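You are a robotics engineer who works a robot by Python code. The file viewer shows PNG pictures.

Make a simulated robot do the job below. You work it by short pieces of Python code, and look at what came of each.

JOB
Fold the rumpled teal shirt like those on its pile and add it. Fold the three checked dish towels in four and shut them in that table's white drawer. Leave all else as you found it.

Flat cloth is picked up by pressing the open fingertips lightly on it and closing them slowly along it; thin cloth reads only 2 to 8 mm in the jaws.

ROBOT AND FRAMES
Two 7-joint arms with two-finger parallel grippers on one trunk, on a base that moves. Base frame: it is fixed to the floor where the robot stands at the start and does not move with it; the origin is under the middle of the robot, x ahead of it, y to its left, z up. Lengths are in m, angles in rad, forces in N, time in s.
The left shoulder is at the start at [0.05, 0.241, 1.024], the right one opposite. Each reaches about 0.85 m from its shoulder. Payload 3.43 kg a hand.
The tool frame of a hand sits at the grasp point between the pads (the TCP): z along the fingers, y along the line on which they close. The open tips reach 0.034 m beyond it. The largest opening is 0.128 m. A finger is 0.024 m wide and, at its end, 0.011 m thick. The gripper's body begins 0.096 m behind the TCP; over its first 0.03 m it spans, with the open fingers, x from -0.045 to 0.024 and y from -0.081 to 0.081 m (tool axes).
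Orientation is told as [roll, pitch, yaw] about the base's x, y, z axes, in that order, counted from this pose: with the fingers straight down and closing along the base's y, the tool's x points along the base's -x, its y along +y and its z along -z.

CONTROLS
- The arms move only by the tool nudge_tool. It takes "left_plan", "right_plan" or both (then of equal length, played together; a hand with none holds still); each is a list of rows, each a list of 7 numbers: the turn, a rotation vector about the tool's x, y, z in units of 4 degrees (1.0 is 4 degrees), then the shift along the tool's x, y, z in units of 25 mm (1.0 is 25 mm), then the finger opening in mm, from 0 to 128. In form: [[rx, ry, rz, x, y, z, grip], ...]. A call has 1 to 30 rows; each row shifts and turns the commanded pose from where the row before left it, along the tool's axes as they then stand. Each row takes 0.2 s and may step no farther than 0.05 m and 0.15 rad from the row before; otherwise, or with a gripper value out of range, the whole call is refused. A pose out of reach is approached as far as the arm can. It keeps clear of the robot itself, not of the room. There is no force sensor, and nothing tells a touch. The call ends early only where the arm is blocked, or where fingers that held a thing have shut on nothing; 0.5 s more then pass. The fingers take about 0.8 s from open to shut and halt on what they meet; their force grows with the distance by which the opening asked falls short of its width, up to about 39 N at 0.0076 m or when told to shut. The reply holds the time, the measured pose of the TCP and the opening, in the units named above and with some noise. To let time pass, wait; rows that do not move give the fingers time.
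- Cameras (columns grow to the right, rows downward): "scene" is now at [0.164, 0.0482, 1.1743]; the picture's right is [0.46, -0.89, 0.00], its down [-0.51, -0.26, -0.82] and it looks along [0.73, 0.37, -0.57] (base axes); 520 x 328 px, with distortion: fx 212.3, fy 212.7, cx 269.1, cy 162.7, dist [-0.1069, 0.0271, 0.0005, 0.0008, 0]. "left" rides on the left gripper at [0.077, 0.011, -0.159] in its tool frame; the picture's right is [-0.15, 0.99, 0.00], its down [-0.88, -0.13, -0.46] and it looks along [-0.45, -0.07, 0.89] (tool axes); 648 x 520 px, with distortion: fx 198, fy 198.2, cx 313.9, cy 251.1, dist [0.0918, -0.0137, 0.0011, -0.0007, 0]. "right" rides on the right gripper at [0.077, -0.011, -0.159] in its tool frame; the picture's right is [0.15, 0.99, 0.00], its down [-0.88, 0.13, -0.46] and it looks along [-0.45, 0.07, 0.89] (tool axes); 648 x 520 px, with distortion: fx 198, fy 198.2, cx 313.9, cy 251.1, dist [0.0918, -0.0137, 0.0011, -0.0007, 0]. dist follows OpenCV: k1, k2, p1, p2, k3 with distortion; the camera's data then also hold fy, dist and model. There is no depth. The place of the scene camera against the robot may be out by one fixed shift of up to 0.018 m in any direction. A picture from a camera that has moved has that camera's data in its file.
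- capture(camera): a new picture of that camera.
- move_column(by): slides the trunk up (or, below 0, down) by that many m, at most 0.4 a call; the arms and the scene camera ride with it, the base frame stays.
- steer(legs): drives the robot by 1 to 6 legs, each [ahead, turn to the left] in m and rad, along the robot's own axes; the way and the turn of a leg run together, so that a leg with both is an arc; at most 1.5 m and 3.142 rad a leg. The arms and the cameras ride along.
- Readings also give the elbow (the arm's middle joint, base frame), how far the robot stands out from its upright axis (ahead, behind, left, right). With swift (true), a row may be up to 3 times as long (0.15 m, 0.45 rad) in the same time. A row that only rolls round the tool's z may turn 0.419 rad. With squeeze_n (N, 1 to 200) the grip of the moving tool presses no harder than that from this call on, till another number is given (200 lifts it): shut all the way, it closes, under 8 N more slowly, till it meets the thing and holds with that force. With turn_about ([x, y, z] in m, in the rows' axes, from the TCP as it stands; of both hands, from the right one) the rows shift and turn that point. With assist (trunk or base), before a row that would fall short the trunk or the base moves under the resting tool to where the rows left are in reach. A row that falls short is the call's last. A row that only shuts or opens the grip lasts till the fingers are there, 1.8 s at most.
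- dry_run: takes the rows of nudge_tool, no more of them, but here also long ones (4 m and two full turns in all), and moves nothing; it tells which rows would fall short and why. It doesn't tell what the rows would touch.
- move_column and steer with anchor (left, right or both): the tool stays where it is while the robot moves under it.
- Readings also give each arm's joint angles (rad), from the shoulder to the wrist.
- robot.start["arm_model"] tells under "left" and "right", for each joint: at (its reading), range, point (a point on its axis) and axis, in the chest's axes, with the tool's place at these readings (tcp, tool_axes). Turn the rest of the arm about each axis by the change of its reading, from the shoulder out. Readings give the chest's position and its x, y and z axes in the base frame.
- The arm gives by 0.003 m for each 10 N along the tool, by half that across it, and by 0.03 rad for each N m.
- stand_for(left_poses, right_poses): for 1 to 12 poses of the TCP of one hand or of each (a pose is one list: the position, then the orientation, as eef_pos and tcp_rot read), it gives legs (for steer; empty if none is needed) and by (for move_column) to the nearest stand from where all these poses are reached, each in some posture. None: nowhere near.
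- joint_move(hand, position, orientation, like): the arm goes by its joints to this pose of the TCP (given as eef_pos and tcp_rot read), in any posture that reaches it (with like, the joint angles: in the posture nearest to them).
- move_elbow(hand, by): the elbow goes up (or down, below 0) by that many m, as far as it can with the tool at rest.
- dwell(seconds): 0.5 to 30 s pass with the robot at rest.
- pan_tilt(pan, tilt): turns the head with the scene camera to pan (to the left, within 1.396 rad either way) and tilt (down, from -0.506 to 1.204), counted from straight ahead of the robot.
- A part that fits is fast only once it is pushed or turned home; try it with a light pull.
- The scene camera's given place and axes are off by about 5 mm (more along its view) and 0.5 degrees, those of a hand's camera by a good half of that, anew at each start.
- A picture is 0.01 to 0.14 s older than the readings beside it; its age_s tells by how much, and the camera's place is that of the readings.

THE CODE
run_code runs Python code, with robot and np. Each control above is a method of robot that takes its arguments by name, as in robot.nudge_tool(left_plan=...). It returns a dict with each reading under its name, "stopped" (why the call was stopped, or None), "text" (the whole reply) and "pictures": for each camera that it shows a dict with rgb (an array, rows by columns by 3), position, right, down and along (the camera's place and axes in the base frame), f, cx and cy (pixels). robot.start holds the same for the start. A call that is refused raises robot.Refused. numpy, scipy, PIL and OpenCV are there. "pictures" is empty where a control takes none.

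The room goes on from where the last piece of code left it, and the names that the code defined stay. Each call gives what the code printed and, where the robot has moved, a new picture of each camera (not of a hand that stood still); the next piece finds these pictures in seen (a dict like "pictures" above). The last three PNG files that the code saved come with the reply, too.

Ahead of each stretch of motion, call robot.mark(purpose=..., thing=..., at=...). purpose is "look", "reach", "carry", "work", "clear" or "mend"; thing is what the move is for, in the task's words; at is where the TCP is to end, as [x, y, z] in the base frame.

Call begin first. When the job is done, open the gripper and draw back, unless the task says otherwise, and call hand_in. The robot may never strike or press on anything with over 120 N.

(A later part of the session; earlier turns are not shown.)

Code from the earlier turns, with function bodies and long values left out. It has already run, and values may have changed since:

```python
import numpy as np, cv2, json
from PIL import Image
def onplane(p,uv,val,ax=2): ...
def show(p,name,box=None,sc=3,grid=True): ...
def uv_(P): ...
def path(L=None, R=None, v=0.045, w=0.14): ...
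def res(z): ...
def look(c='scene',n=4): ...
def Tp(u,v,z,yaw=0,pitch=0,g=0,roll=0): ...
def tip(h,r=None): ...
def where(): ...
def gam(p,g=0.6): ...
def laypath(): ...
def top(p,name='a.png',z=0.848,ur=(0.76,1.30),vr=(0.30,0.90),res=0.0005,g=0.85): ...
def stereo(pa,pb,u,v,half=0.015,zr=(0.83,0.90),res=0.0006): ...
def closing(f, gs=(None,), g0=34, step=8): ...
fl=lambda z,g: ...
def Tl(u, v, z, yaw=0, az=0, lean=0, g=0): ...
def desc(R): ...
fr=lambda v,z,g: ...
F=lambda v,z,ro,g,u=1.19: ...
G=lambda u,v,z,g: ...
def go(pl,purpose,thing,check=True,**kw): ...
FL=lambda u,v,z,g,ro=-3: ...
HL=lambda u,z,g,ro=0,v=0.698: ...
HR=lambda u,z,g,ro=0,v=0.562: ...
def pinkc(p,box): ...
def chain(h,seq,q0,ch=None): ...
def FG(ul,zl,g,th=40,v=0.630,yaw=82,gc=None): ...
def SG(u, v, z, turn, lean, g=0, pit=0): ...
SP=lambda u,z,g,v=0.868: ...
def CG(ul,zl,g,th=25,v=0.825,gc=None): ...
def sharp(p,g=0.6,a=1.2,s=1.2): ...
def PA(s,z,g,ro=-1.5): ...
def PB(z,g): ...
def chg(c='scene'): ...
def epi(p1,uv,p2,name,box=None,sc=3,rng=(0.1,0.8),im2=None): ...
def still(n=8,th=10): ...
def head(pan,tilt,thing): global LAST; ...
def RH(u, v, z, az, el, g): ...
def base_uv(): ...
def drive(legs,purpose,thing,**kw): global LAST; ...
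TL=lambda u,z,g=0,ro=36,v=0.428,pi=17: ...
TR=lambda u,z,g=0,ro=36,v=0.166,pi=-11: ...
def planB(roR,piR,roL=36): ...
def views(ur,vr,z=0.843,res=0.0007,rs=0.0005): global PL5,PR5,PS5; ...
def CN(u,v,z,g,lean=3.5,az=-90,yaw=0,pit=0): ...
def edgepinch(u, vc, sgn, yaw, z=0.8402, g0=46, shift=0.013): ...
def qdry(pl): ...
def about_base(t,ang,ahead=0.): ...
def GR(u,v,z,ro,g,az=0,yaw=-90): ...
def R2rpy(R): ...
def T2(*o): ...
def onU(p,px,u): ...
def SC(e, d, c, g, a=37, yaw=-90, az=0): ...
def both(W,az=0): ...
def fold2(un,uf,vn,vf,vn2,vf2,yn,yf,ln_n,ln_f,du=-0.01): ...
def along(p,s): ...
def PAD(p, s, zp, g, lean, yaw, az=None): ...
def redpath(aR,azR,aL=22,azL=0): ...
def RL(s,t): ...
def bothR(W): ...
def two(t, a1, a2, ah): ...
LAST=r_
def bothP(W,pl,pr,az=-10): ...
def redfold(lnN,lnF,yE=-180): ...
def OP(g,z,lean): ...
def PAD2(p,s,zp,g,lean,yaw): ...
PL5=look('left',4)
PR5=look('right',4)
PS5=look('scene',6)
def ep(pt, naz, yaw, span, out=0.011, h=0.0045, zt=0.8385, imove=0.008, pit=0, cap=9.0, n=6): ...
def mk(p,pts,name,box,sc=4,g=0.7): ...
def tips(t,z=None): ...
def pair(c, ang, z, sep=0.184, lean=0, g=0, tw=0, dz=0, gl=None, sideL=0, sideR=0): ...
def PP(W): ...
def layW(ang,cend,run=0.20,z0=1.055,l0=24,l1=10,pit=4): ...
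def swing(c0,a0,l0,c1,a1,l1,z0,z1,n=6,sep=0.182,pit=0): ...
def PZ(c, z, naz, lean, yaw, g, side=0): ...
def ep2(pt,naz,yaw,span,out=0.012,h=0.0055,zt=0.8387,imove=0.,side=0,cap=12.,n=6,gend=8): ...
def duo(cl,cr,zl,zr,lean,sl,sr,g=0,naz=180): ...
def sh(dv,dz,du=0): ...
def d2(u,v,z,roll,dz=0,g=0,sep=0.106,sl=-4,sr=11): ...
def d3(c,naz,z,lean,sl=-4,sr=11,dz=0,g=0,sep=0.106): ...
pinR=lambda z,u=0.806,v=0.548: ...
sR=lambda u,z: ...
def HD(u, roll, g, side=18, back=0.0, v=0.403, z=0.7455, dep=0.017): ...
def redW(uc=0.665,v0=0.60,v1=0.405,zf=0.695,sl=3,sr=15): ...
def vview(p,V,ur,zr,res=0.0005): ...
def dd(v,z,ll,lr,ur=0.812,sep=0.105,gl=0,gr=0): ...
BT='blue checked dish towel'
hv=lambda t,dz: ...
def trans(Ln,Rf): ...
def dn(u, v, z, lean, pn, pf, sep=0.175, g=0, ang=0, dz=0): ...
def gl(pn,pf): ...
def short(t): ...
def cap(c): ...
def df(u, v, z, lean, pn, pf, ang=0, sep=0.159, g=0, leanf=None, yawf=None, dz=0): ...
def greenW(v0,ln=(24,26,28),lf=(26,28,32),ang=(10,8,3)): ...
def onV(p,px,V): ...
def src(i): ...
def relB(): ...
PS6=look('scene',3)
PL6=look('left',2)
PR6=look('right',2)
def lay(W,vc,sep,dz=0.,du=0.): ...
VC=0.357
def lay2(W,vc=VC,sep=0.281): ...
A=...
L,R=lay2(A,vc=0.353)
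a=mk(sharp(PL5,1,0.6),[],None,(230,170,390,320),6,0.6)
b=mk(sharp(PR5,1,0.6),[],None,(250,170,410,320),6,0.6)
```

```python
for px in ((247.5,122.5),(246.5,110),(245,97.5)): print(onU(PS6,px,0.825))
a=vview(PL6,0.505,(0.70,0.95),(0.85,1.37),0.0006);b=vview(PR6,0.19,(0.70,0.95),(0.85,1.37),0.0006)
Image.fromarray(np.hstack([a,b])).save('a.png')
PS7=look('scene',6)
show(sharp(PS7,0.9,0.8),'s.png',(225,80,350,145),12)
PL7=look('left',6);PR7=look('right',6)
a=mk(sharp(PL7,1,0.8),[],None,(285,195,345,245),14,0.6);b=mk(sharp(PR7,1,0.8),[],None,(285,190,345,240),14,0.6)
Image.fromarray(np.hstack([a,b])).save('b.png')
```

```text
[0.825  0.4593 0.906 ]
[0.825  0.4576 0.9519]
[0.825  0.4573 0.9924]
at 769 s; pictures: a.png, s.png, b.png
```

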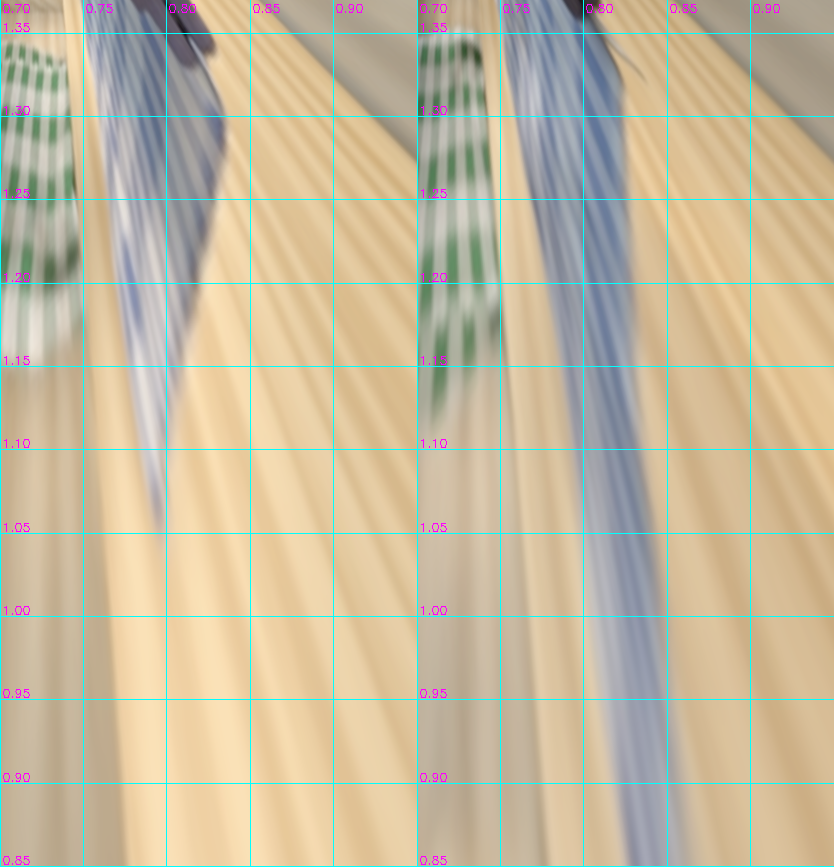

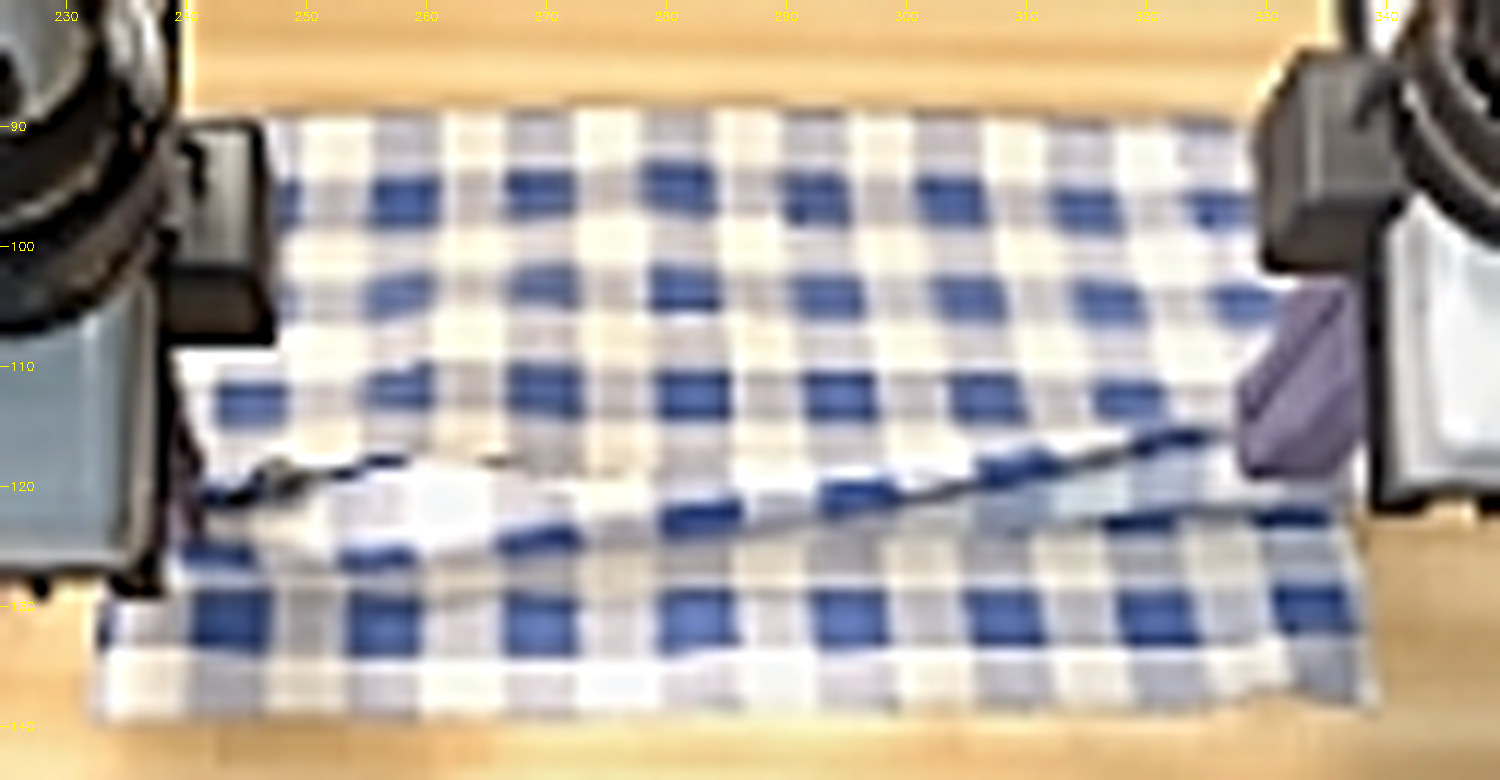

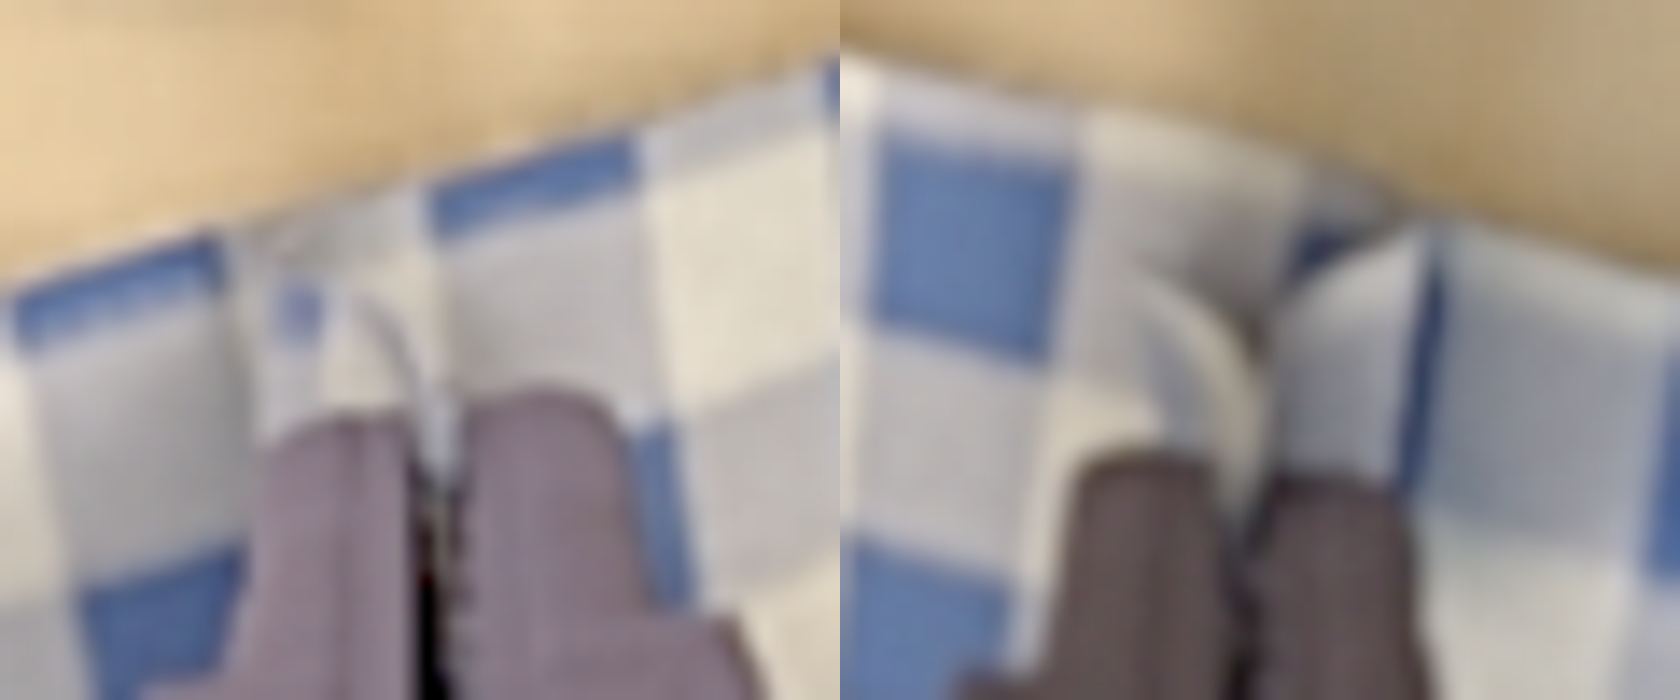

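```python
A=[(0.925,0.968,0.94,0.956,36,0),(0.995,1.022,1.003,1.003,48,0),(1.06,1.04,1.063,1.019,58,0),(1.113,1.029,1.115,1.008,66,0),(1.07,1.024,1.072,1.004,58,0),(1.0,1.008,1.01,0.99,48,0),(0.93,0.96,0.948,0.948,38,0),(0.882,0.90,0.903,0.896,33,0),(0.864,0.868,0.886,0.866,32,0)]
L,R=lay2(A,vc=0.353)
go(path(L=L,R=R,v=[0.028,0.028,0.024,0.018,0.02,0.024,0.025,0.02,0.014],w=0.09),'work',BT)
views((0.78,1.10),(0.14,0.56),z=0.843)
a=mk(sharp(PL5,1,0.6),[],None,(230,170,390,320),6,0.6);b=mk(sharp(PR5,1,0.6),[],None,(250,170,410,320),6,0.6)
Image.fromarray(np.hstack([a,b])).save('b.png')
```

```text
DRY 30 every row is in reach
t 775.8 stopped None base [0.2456, 0.4337, 0.094] chest z 1.21 out [0.61, 0.28, 0.41, 0.5]
  left [0.7925 0.5746 0.8968] [ 0.555  0.002 -1.471] gap 0.0023 err mm [ 0.  -0.9 -0. ] 0.004 q [1.606, 0.41, -1.976, 1.724, 0.935, -1.108, 0.002] el [0.554, 0.815, 1.212]
  right [0.8419 0.2976 0.8945] [-0.558  0.     1.67 ] gap 0.0023 err mm [-0.5 -0.5 -0.3] 0.001 q [1.581, 0.707, -1.955, 1.752, 0.922, -0.986, -0.239] el [0.586, 0.038, 1.205]
left tip [0.8638 0.4927 0.8679] elbow [0.6326 0.7556 1.212 ]
right tip [0.8854 0.212  0.8657] elbow [ 0.5869 -0.0207  1.205 ]
at 776 s; pictures: scene, right, left, t.png, a.png, b.png
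```

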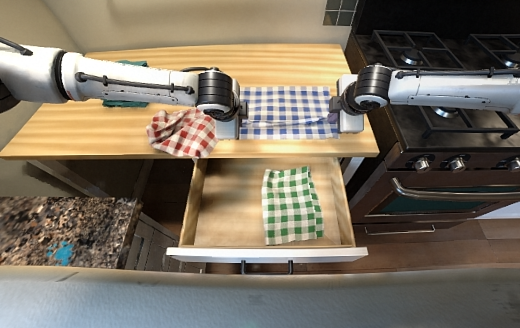

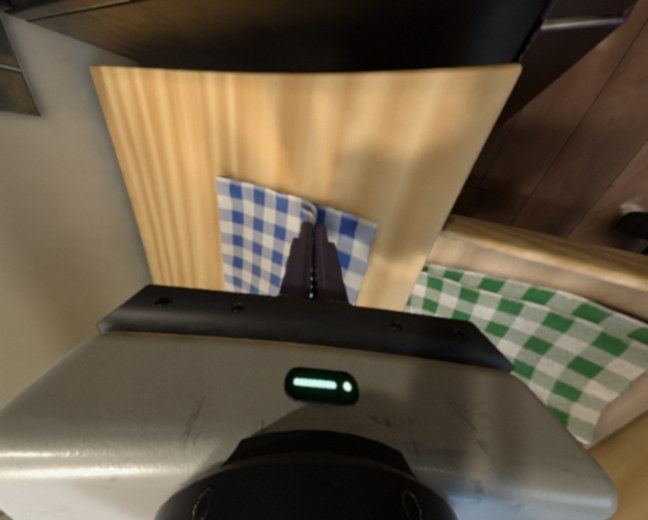

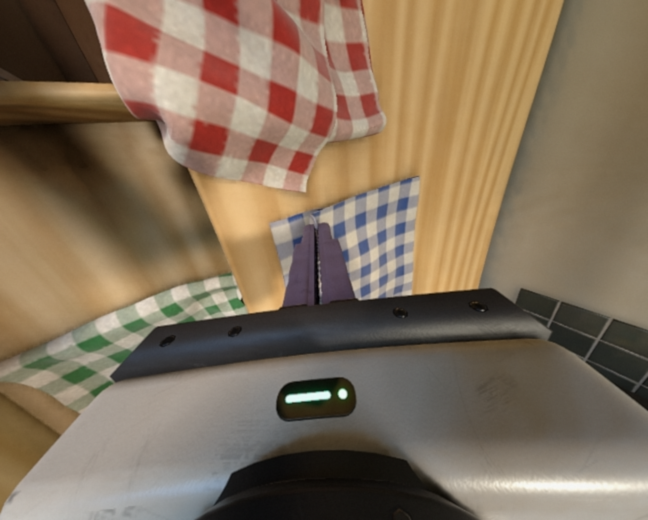

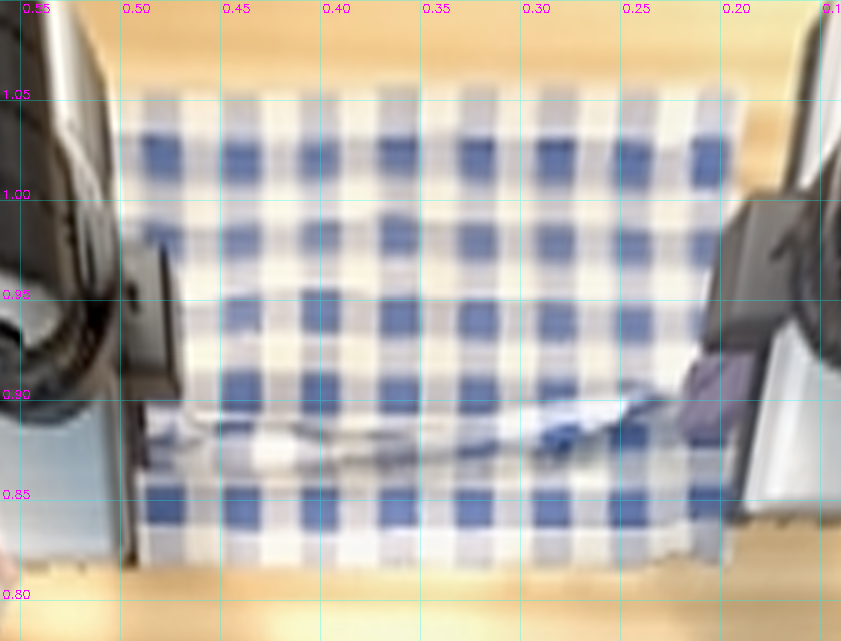

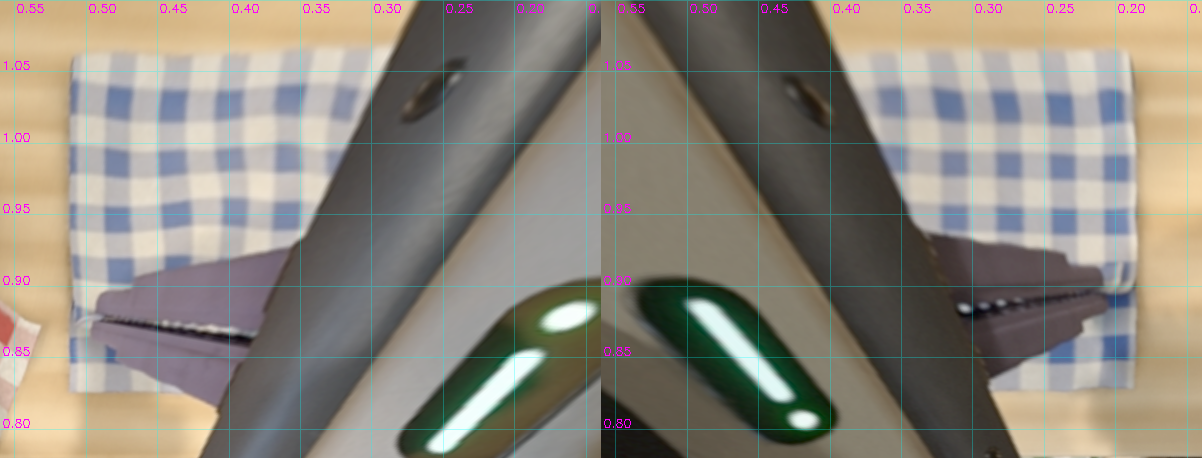

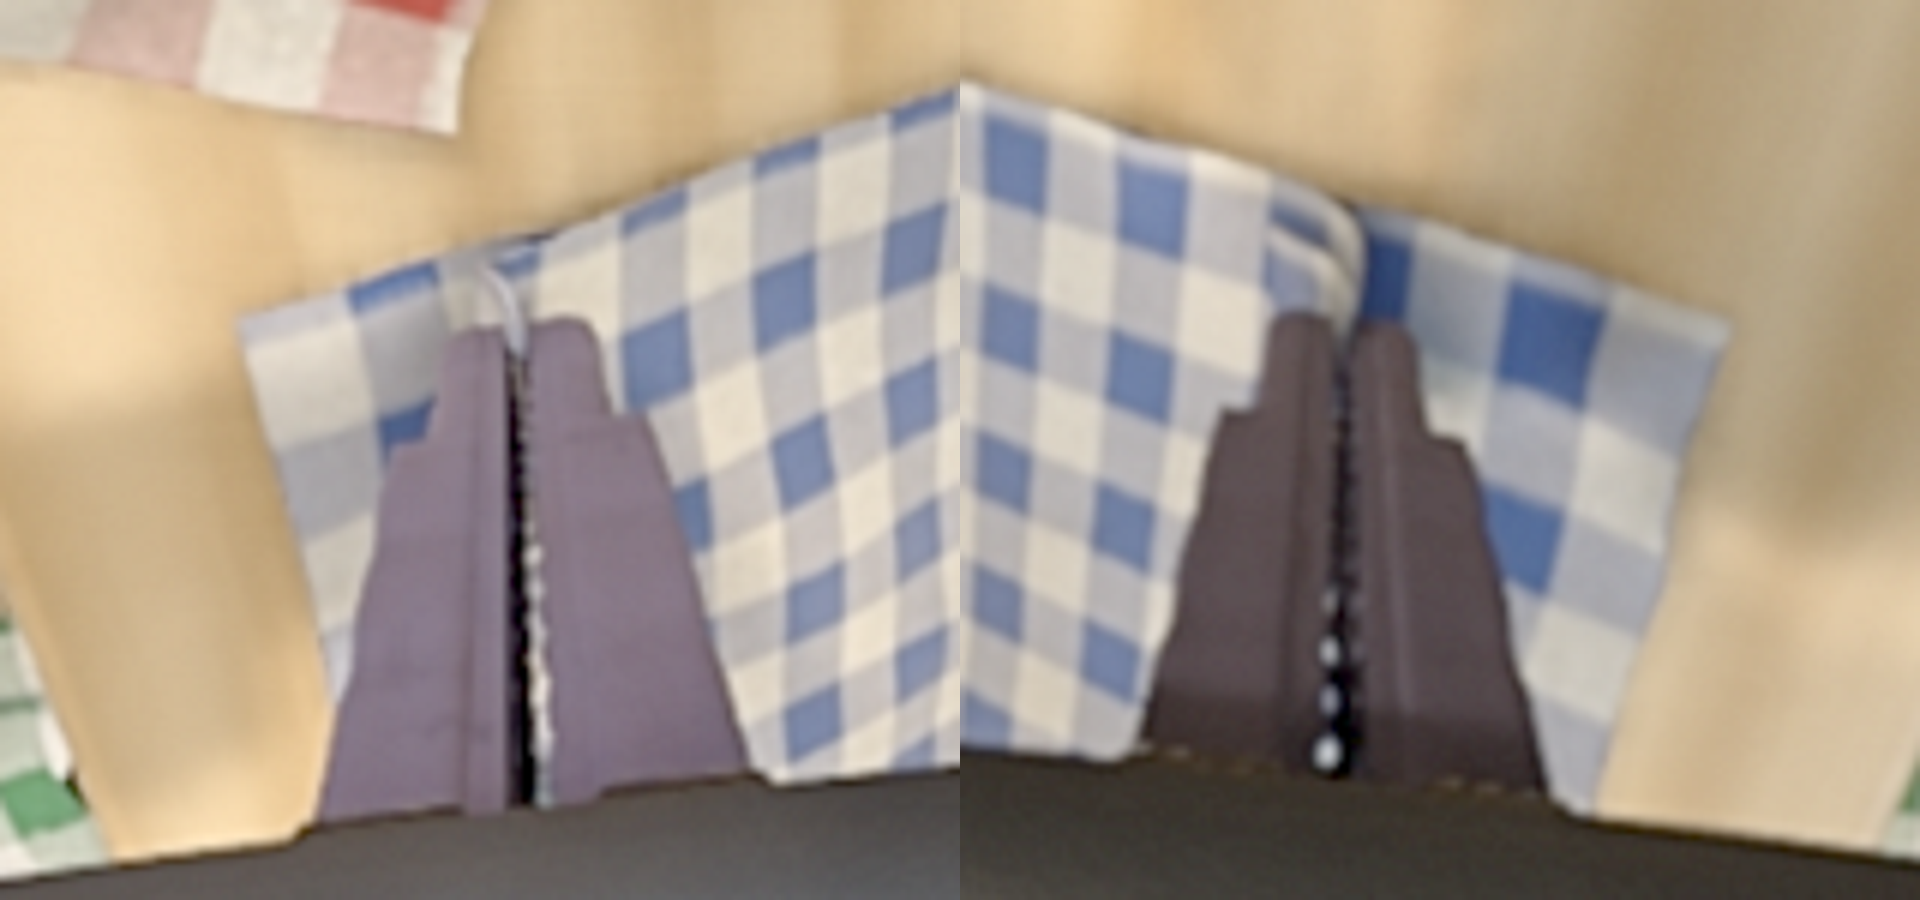

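```python
A=[(0.858,0.857,0.877,0.857,28,0),(0.848,0.857,0.866,0.857,22,15),(0.832,0.858,0.848,0.858,16,22),(0.818,0.866,0.828,0.866,12,30),(0.815,0.90,0.82,0.90,10,38)]
L,R=lay2(A,vc=0.353)
go(path(L=L,R=R,v=[0.008,0.01,0.009,0.01,0.02],w=0.08),'clear',BT)
views((0.78,1.10),(0.14,0.56),z=0.843)
a=mk(sharp(PL5,1,0.6),[],None,(260,170,420,320),6,0.6);b=mk(sharp(PR5,1,0.6),[],None,(220,170,380,320),6,0.6)
Image.fromarray(np.hstack([a,b])).save('b.png')
```

```text
DRY 10 every row is in reach
t 778.3 stopped None base [0.2456, 0.4337, 0.094] chest z 1.2133 out [0.57, 0.28, 0.41, 0.49]
  left [0.7558 0.5712 0.9336] [ 0.175  0.    -1.471] gap 0.0383 err mm [ 0.  -0.6  0.1] 0.001 q [1.655, 0.405, -1.833, 1.581, 1.48, -1.274, -0.368] el [0.554, 0.812, 1.233]
  right [0.7883 0.2916 0.9331] [-0.173  0.     1.67 ] gap 0.0383 err mm [-0.5 -1.1 -0.4] 0.002 q [1.684, 0.691, -1.876, 1.676, 1.487, -1.234, -0.567] el [0.588, 0.042, 1.236]
left tip [0.815  0.4929 0.9001] elbow [0.6323 0.7526 1.233 ]
right tip [0.8193 0.2114 0.8996] elbow [ 0.5893 -0.0169  1.236 ]
at 778 s; pictures: scene, right, left, t.png, a.png, b.png
```

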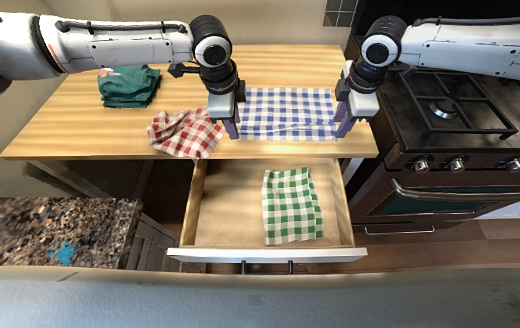

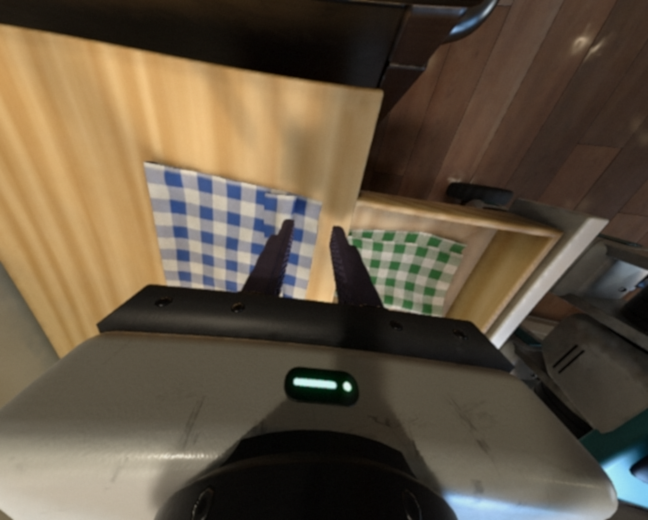

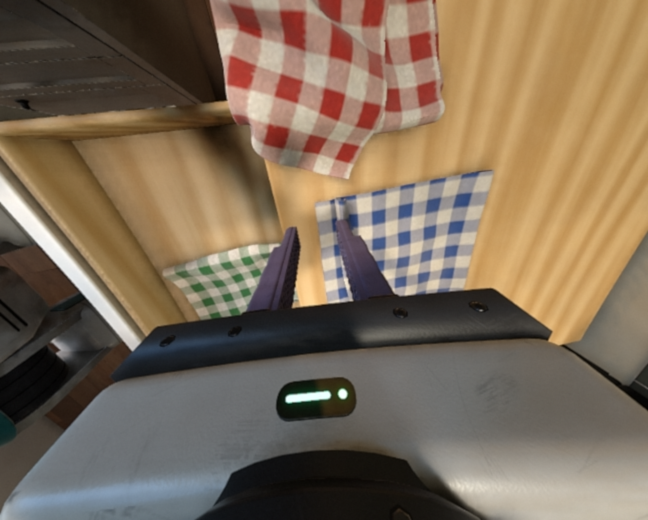

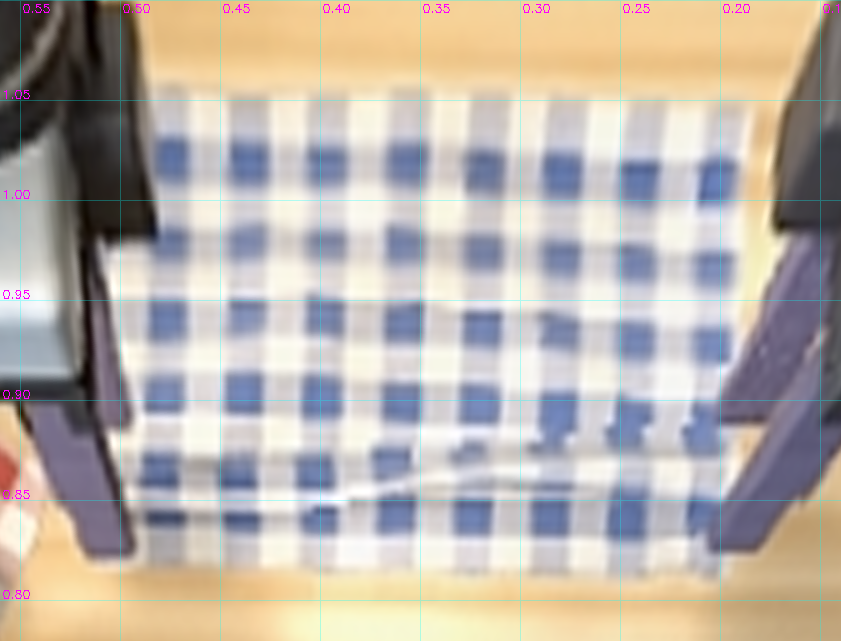

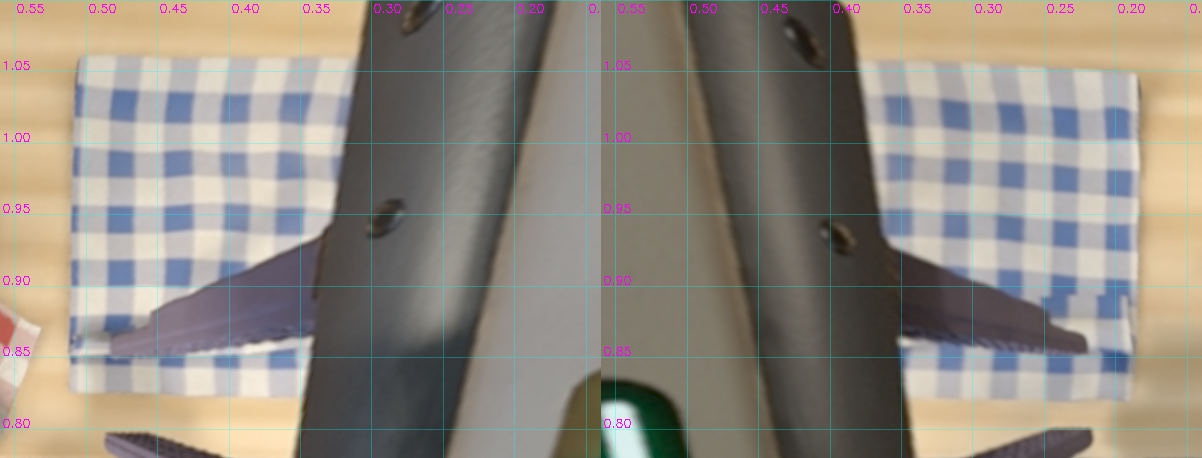

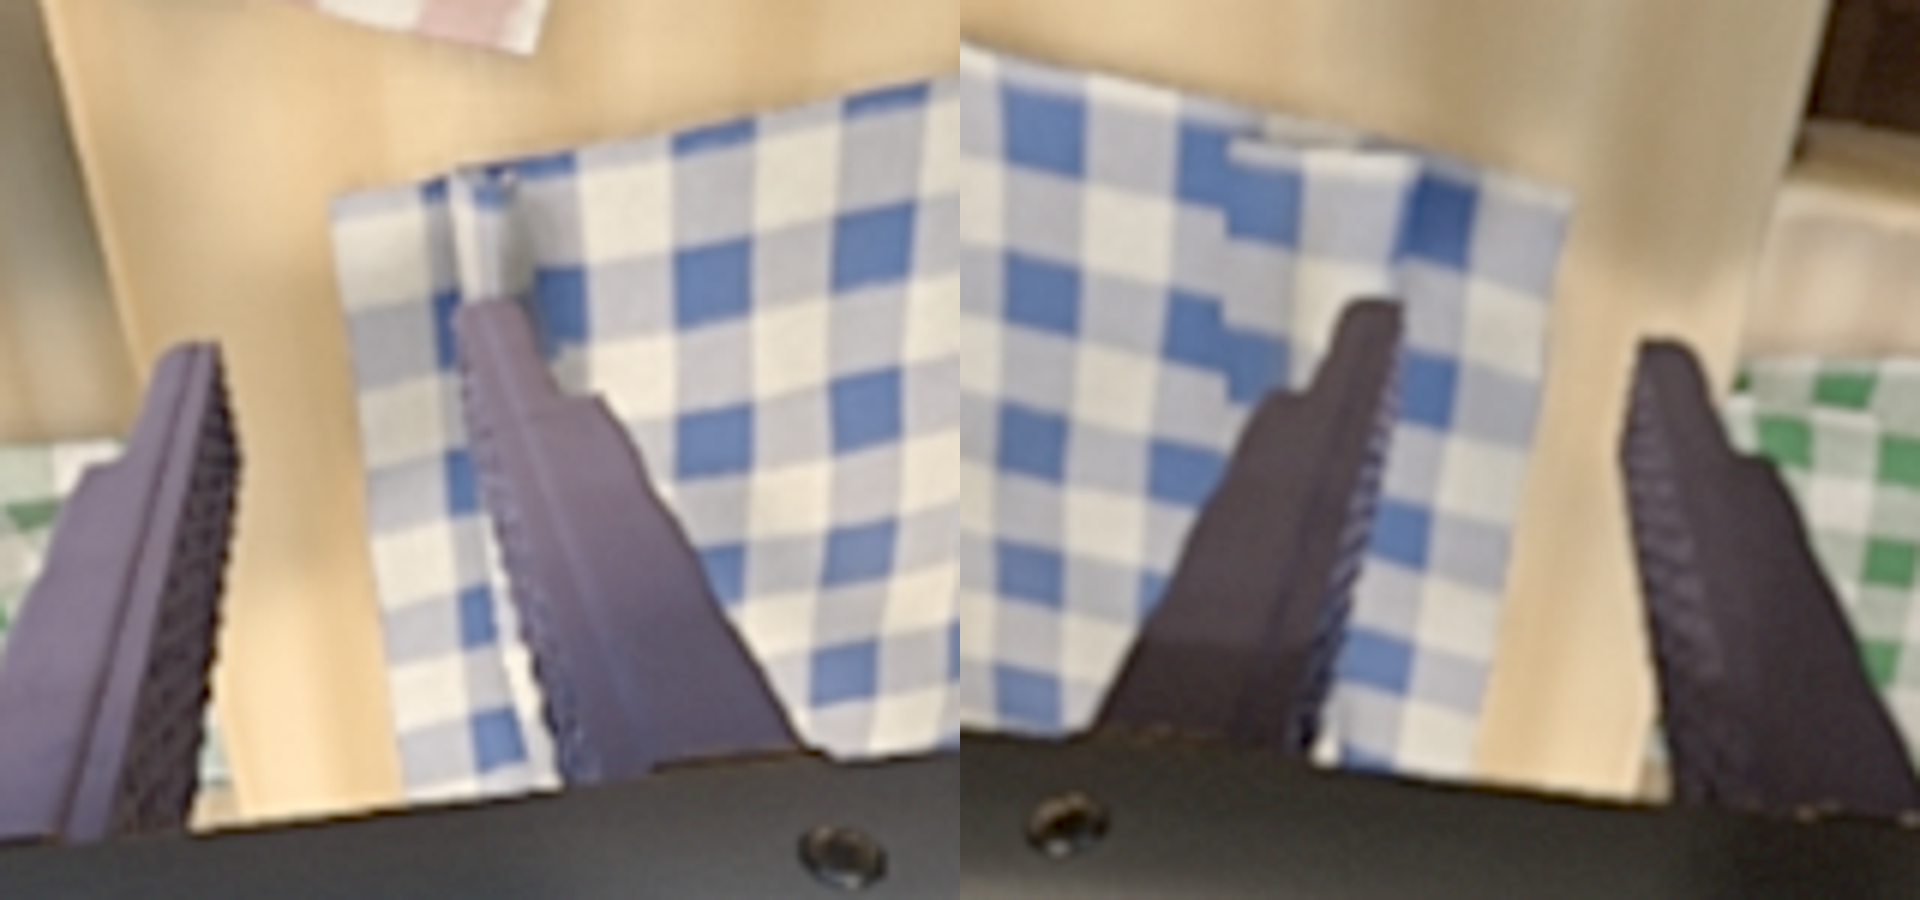

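```python
cl=uv_(onplane(PL5,(260+333/6-.5,170+198/6-.5),0.842))[0];cr=uv_(onplane(PR5,(220+(1570-960)/6-.5,170+195/6-.5),0.842))[0];print(cl,cr)
WL=ep2((cl[0],cl[1]-0.017),0,-90,0.023,h=0.005,zt=0.8388,cap=9,n=5)
WR=ep2((cr[0],cr[1]+0.017),0,90,0.023,h=0.005,zt=0.8388,cap=9,n=5)
go(path(L=WL[1:],R=WR[1:],v=[0.022,0.012]+[0.02]*6),'mend',BT)
L=[GR(cl[0]+0.026,cl[1]-0.018,0.865,12,0),GR(cl[0]+0.04,cl[1]-0.019,0.91,16,0)];R=[GR(cr[0]+0.026,cr[1]+0.018,0.865,12,0,0,90),GR(cr[0]+0.042,cr[1]+0.02,0.91,16,0,0,90)]
go(path(L=L,R=R,v=[0.011,0.022]),'mend',BT)
PL6=look('left',3);PR6=look('right',3)
a=mk(sharp(PL6,1,0.6),[],None,(260,170,420,320),6,0.6);b=mk(sharp(PR6,1,0.6),[],None,(220,170,380,320),6,0.6)
Image.fromarray(np.hstack([a,b])).save('b.png')
```

```text
[0.8268 0.5111 0.842 ] [0.8204 0.1902 0.842 ]
DRY 10 every row is in reach
t 780.7 stopped None base [0.2456, 0.4337, 0.094] chest z 1.213 out [0.6, 0.28, 0.39, 0.48]
  left [0.7868 0.575  0.875 ] [ 0.157  0.002 -1.473] gap 0.0 err mm [-0.2 -0.6  0.7] 0.003 q [1.539, 0.323, -1.869, 1.354, 1.464, -1.189, -0.49] el [0.564, 0.789, 1.198]
  right [0.8087 0.2893 0.8769] [-0.164  0.     1.674] gap 0.0067 err mm [-0.6 -0.2  2.6] 0.008 q [1.56, 0.632, -1.887, 1.522, 1.44, -1.148, -0.635] el [0.598, 0.059, 1.204]
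left tip [0.8456 0.4936 0.8414] elbow [0.64   0.7288 1.198 ]
right tip [0.8391 0.2071 0.8434] elbow [ 0.6009 -0.001   1.204 ]
DRY 6 every row is in reach
t 782.4 stopped None base [0.2456, 0.4337, 0.094] chest z 1.2113 out [0.6, 0.28, 0.4, 0.49]
  left [0.8042 0.5747 0.9429] [ 0.277  0.    -1.468] gap 0.0 err mm [ 0.2 -0.6  0.2] 0.004 q [1.674, 0.36, -1.852, 1.463, 1.435, -1.216, -0.414] el [0.559, 0.799, 1.236]
  right [0.8275 0.2935 0.9422] [-0.281  0.     1.674] gap 0.0017 err mm [-0.3 -0.8 -0.5] 0.004 q [1.688, 0.668, -1.869, 1.611, 1.415, -1.178, -0.583] el [0.591, 0.048, 1.235]
left tip [0.8669 0.4916 0.9102] elbow [0.636  0.7392 1.236 ]
right tip [0.8621 0.2095 0.9095] elbow [ 0.5928 -0.0112  1.235 ]
at 783 s; pictures: scene, right, left, b.png
```

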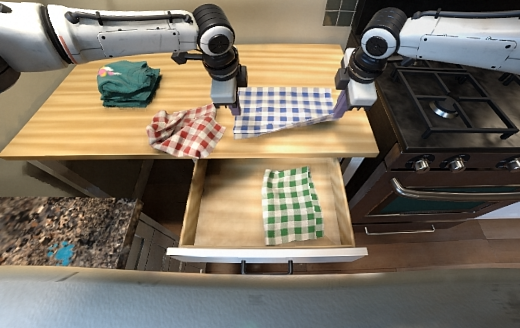

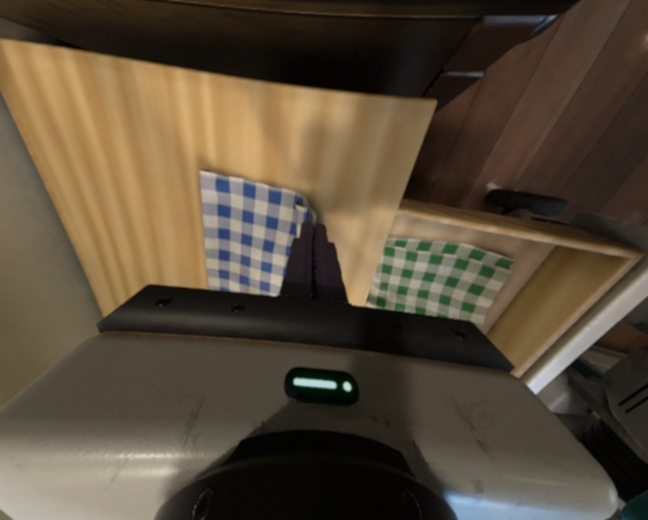

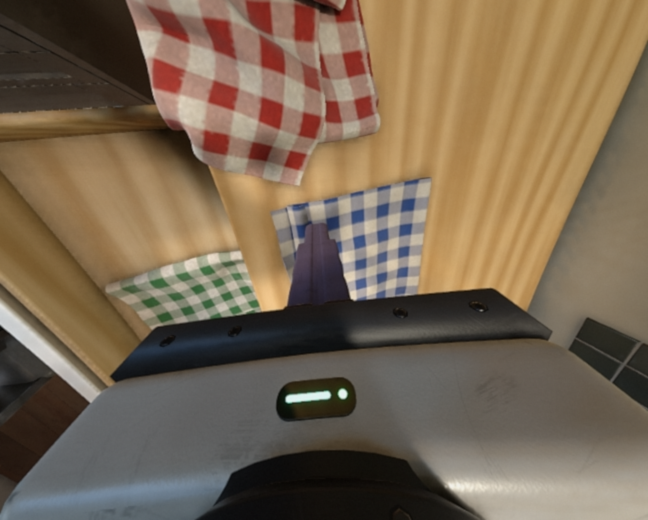

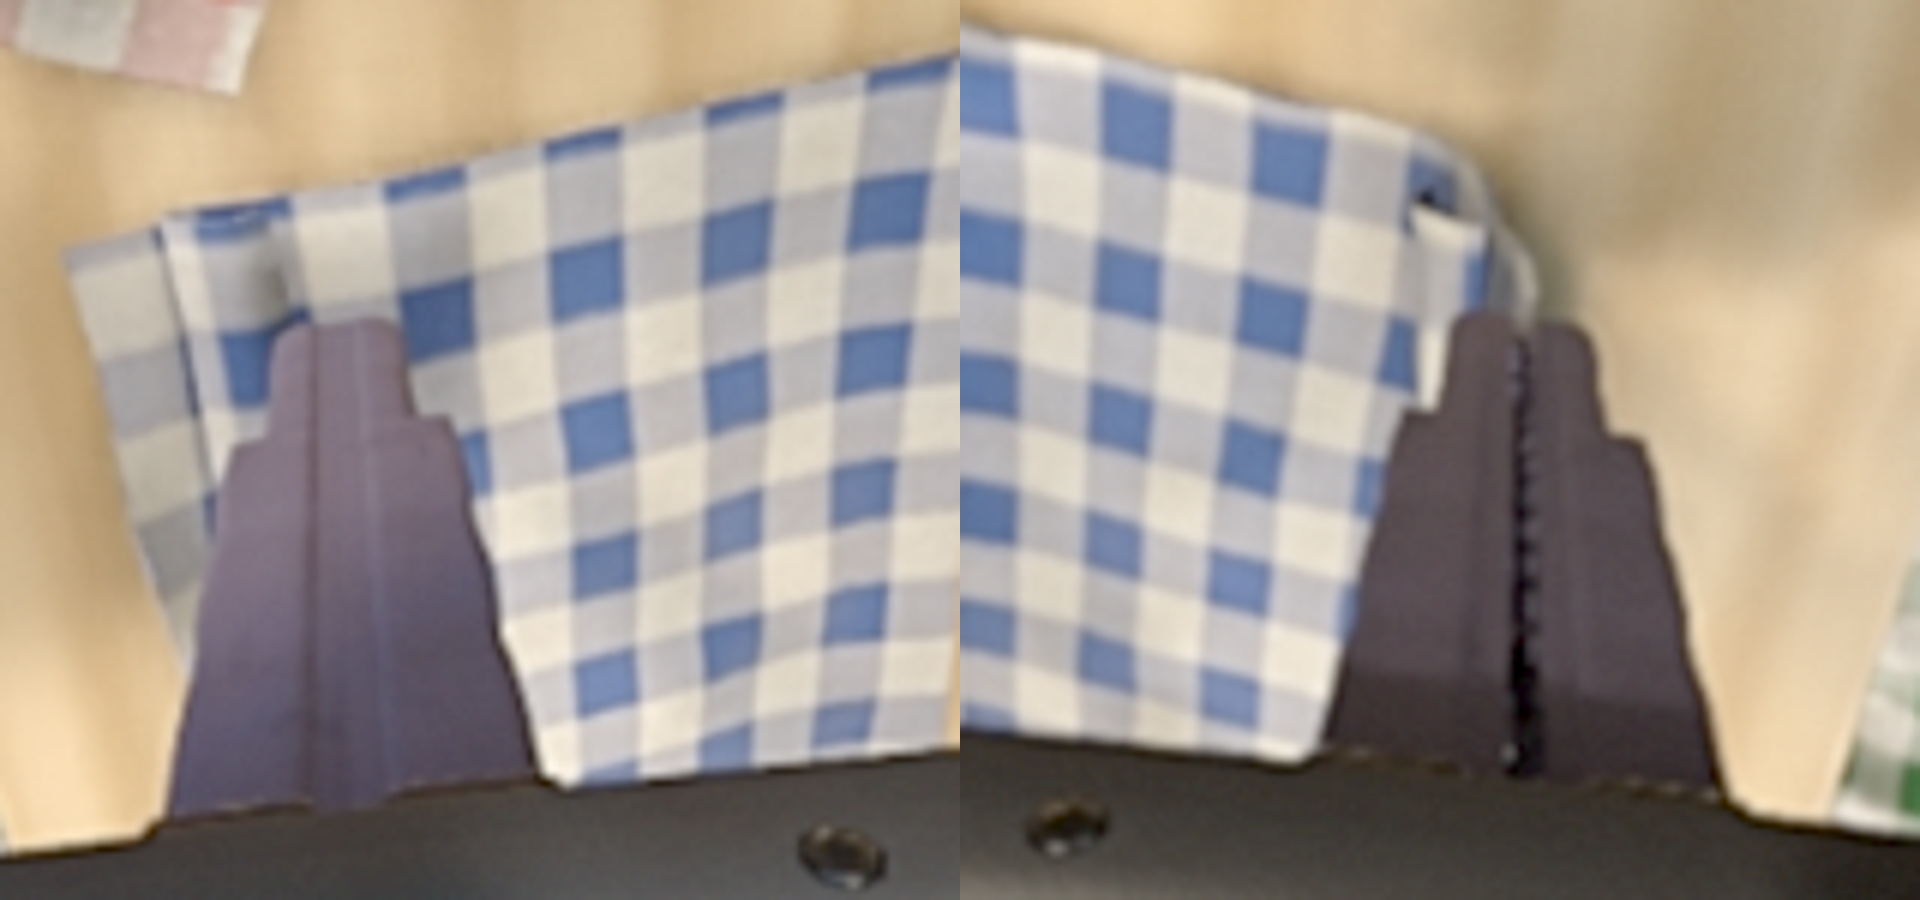

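```python
cl=uv_(onplane(PL6,(260+65/6-.5,170+250/6-.5),0.842))[0];c2=uv_(onplane(PL6,(260+130/6-.5,170+530/6-.5),0.843))[0];c3=uv_(onplane(PL6,(260+165/6-.5,170+220/6-.5),0.846))[0];print(cl,c2,c3)
WL=ep2((cl[0]+0.001,cl[1]-0.016),0,-90,0.022,out=0.013,h=0.0055,zt=0.8374,cap=10,n=5)
go(path(L=[hv(WL[1],0.006)]+WL[2:],v=[0.025,0.012]+[0.02]*6),'mend',BT)
if LAST['left_finger_gap']>0.001:
    go(path(L=[GR(cl[0]+0.026,cl[1]-0.018,0.865,12,0),GR(0.865,cl[1]-0.019,0.91,16,0)],v=[0.011,0.022]),'mend',BT)
PL6=look('left',3)
mk(sharp(PL6,1,0.6),[],'b.png',(260,170,420,320),6,0.6);
```

```text
[0.8291 0.5085 0.842 ] [0.8276 0.4422 0.843 ] [0.8503 0.5112 0.846 ]
DRY 12 every row is in reach
t 785.1 stopped None base [0.2456, 0.4337, 0.094] chest z 1.2152 out [0.6, 0.28, 0.39, 0.49]
  left [0.7887 0.5737 0.8748] [ 0.169  0.002 -1.469] gap 0.0 err mm [-0.2 -0.4  1.8] 0.006 q [1.538, 0.318, -1.874, 1.356, 1.449, -1.176, -0.475] el [0.565, 0.788, 1.199]
  right [0.8269 0.2933 0.9419] [-0.281  0.     1.674] gap 0.0017 err mm [-0.9 -1.  -0.8] 0.004 q [1.681, 0.667, -1.873, 1.609, 1.41, -1.171, -0.581] el [0.592, 0.049, 1.237]
left tip [0.8478 0.4922 0.8413] elbow [0.6408 0.7277 1.199 ]
right tip [0.8615 0.2093 0.9092] elbow [ 0.5939 -0.0103  1.237 ]
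at 785 s; pictures: scene, left, b.png
```

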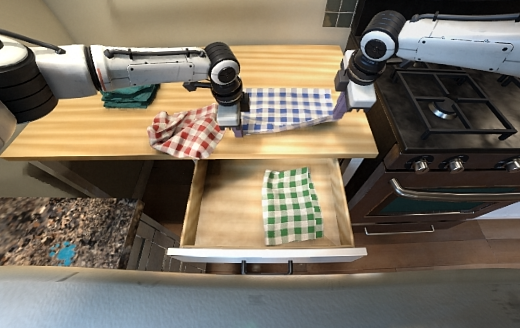

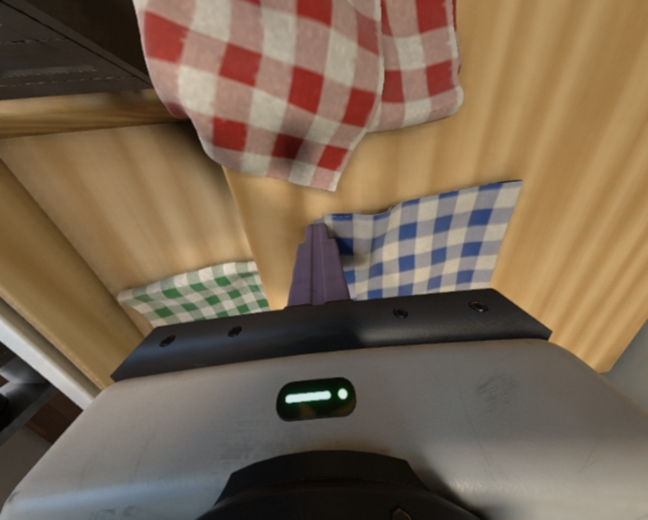

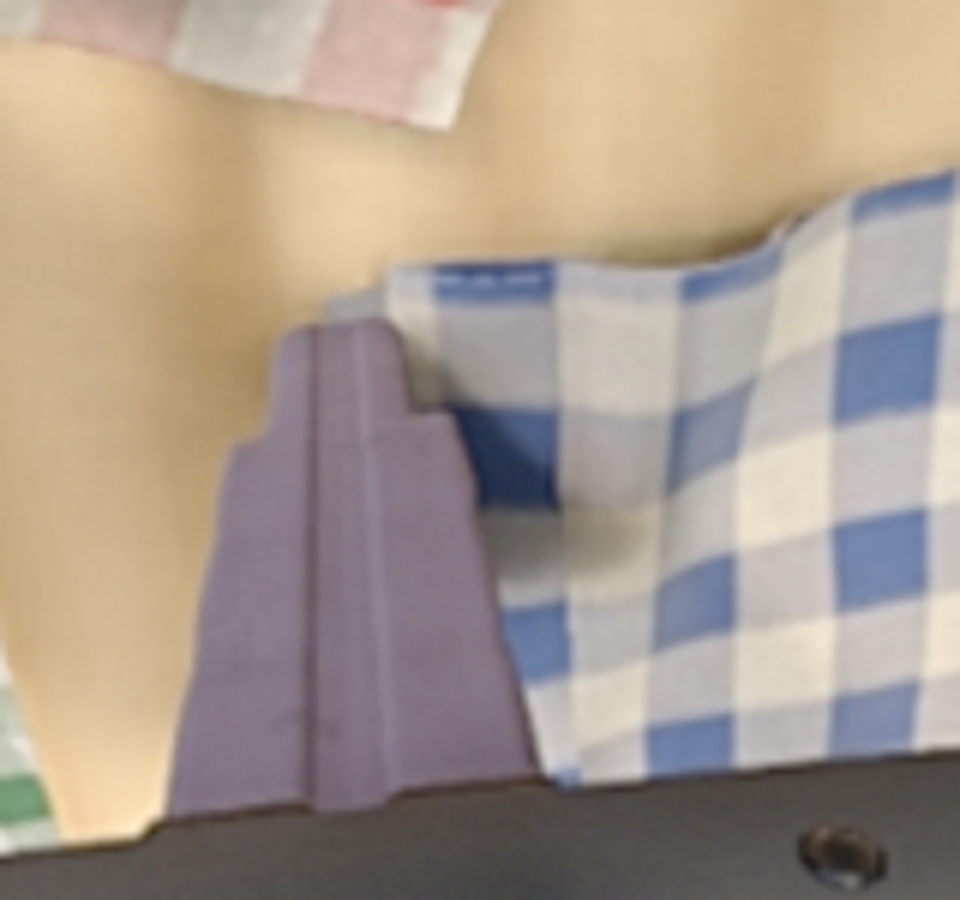

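```python
PL6=look('left',6);PS6=look('scene',5)
for px,z in (((260+328/6-.5,170+305/6-.5),0.842),((260+388/6-.5,170+270/6-.5),0.845),((260+560/6-.5,170+262/6-.5),0.847)): print(uv_(onplane(PL6,px,z))[0])
mk(sharp(PL6,1,0.6),[],'b.png',(295,195,375,265),12,0.6)
show(sharp(PS6,0.9,0.8),'s.png',(215,80,350,150),10)
```

```text
[0.8474 0.5077 0.842 ]
[0.8575 0.5124 0.845 ]
[0.8854 0.5086 0.847 ]
at 785 s; pictures: b.png, s.png
```

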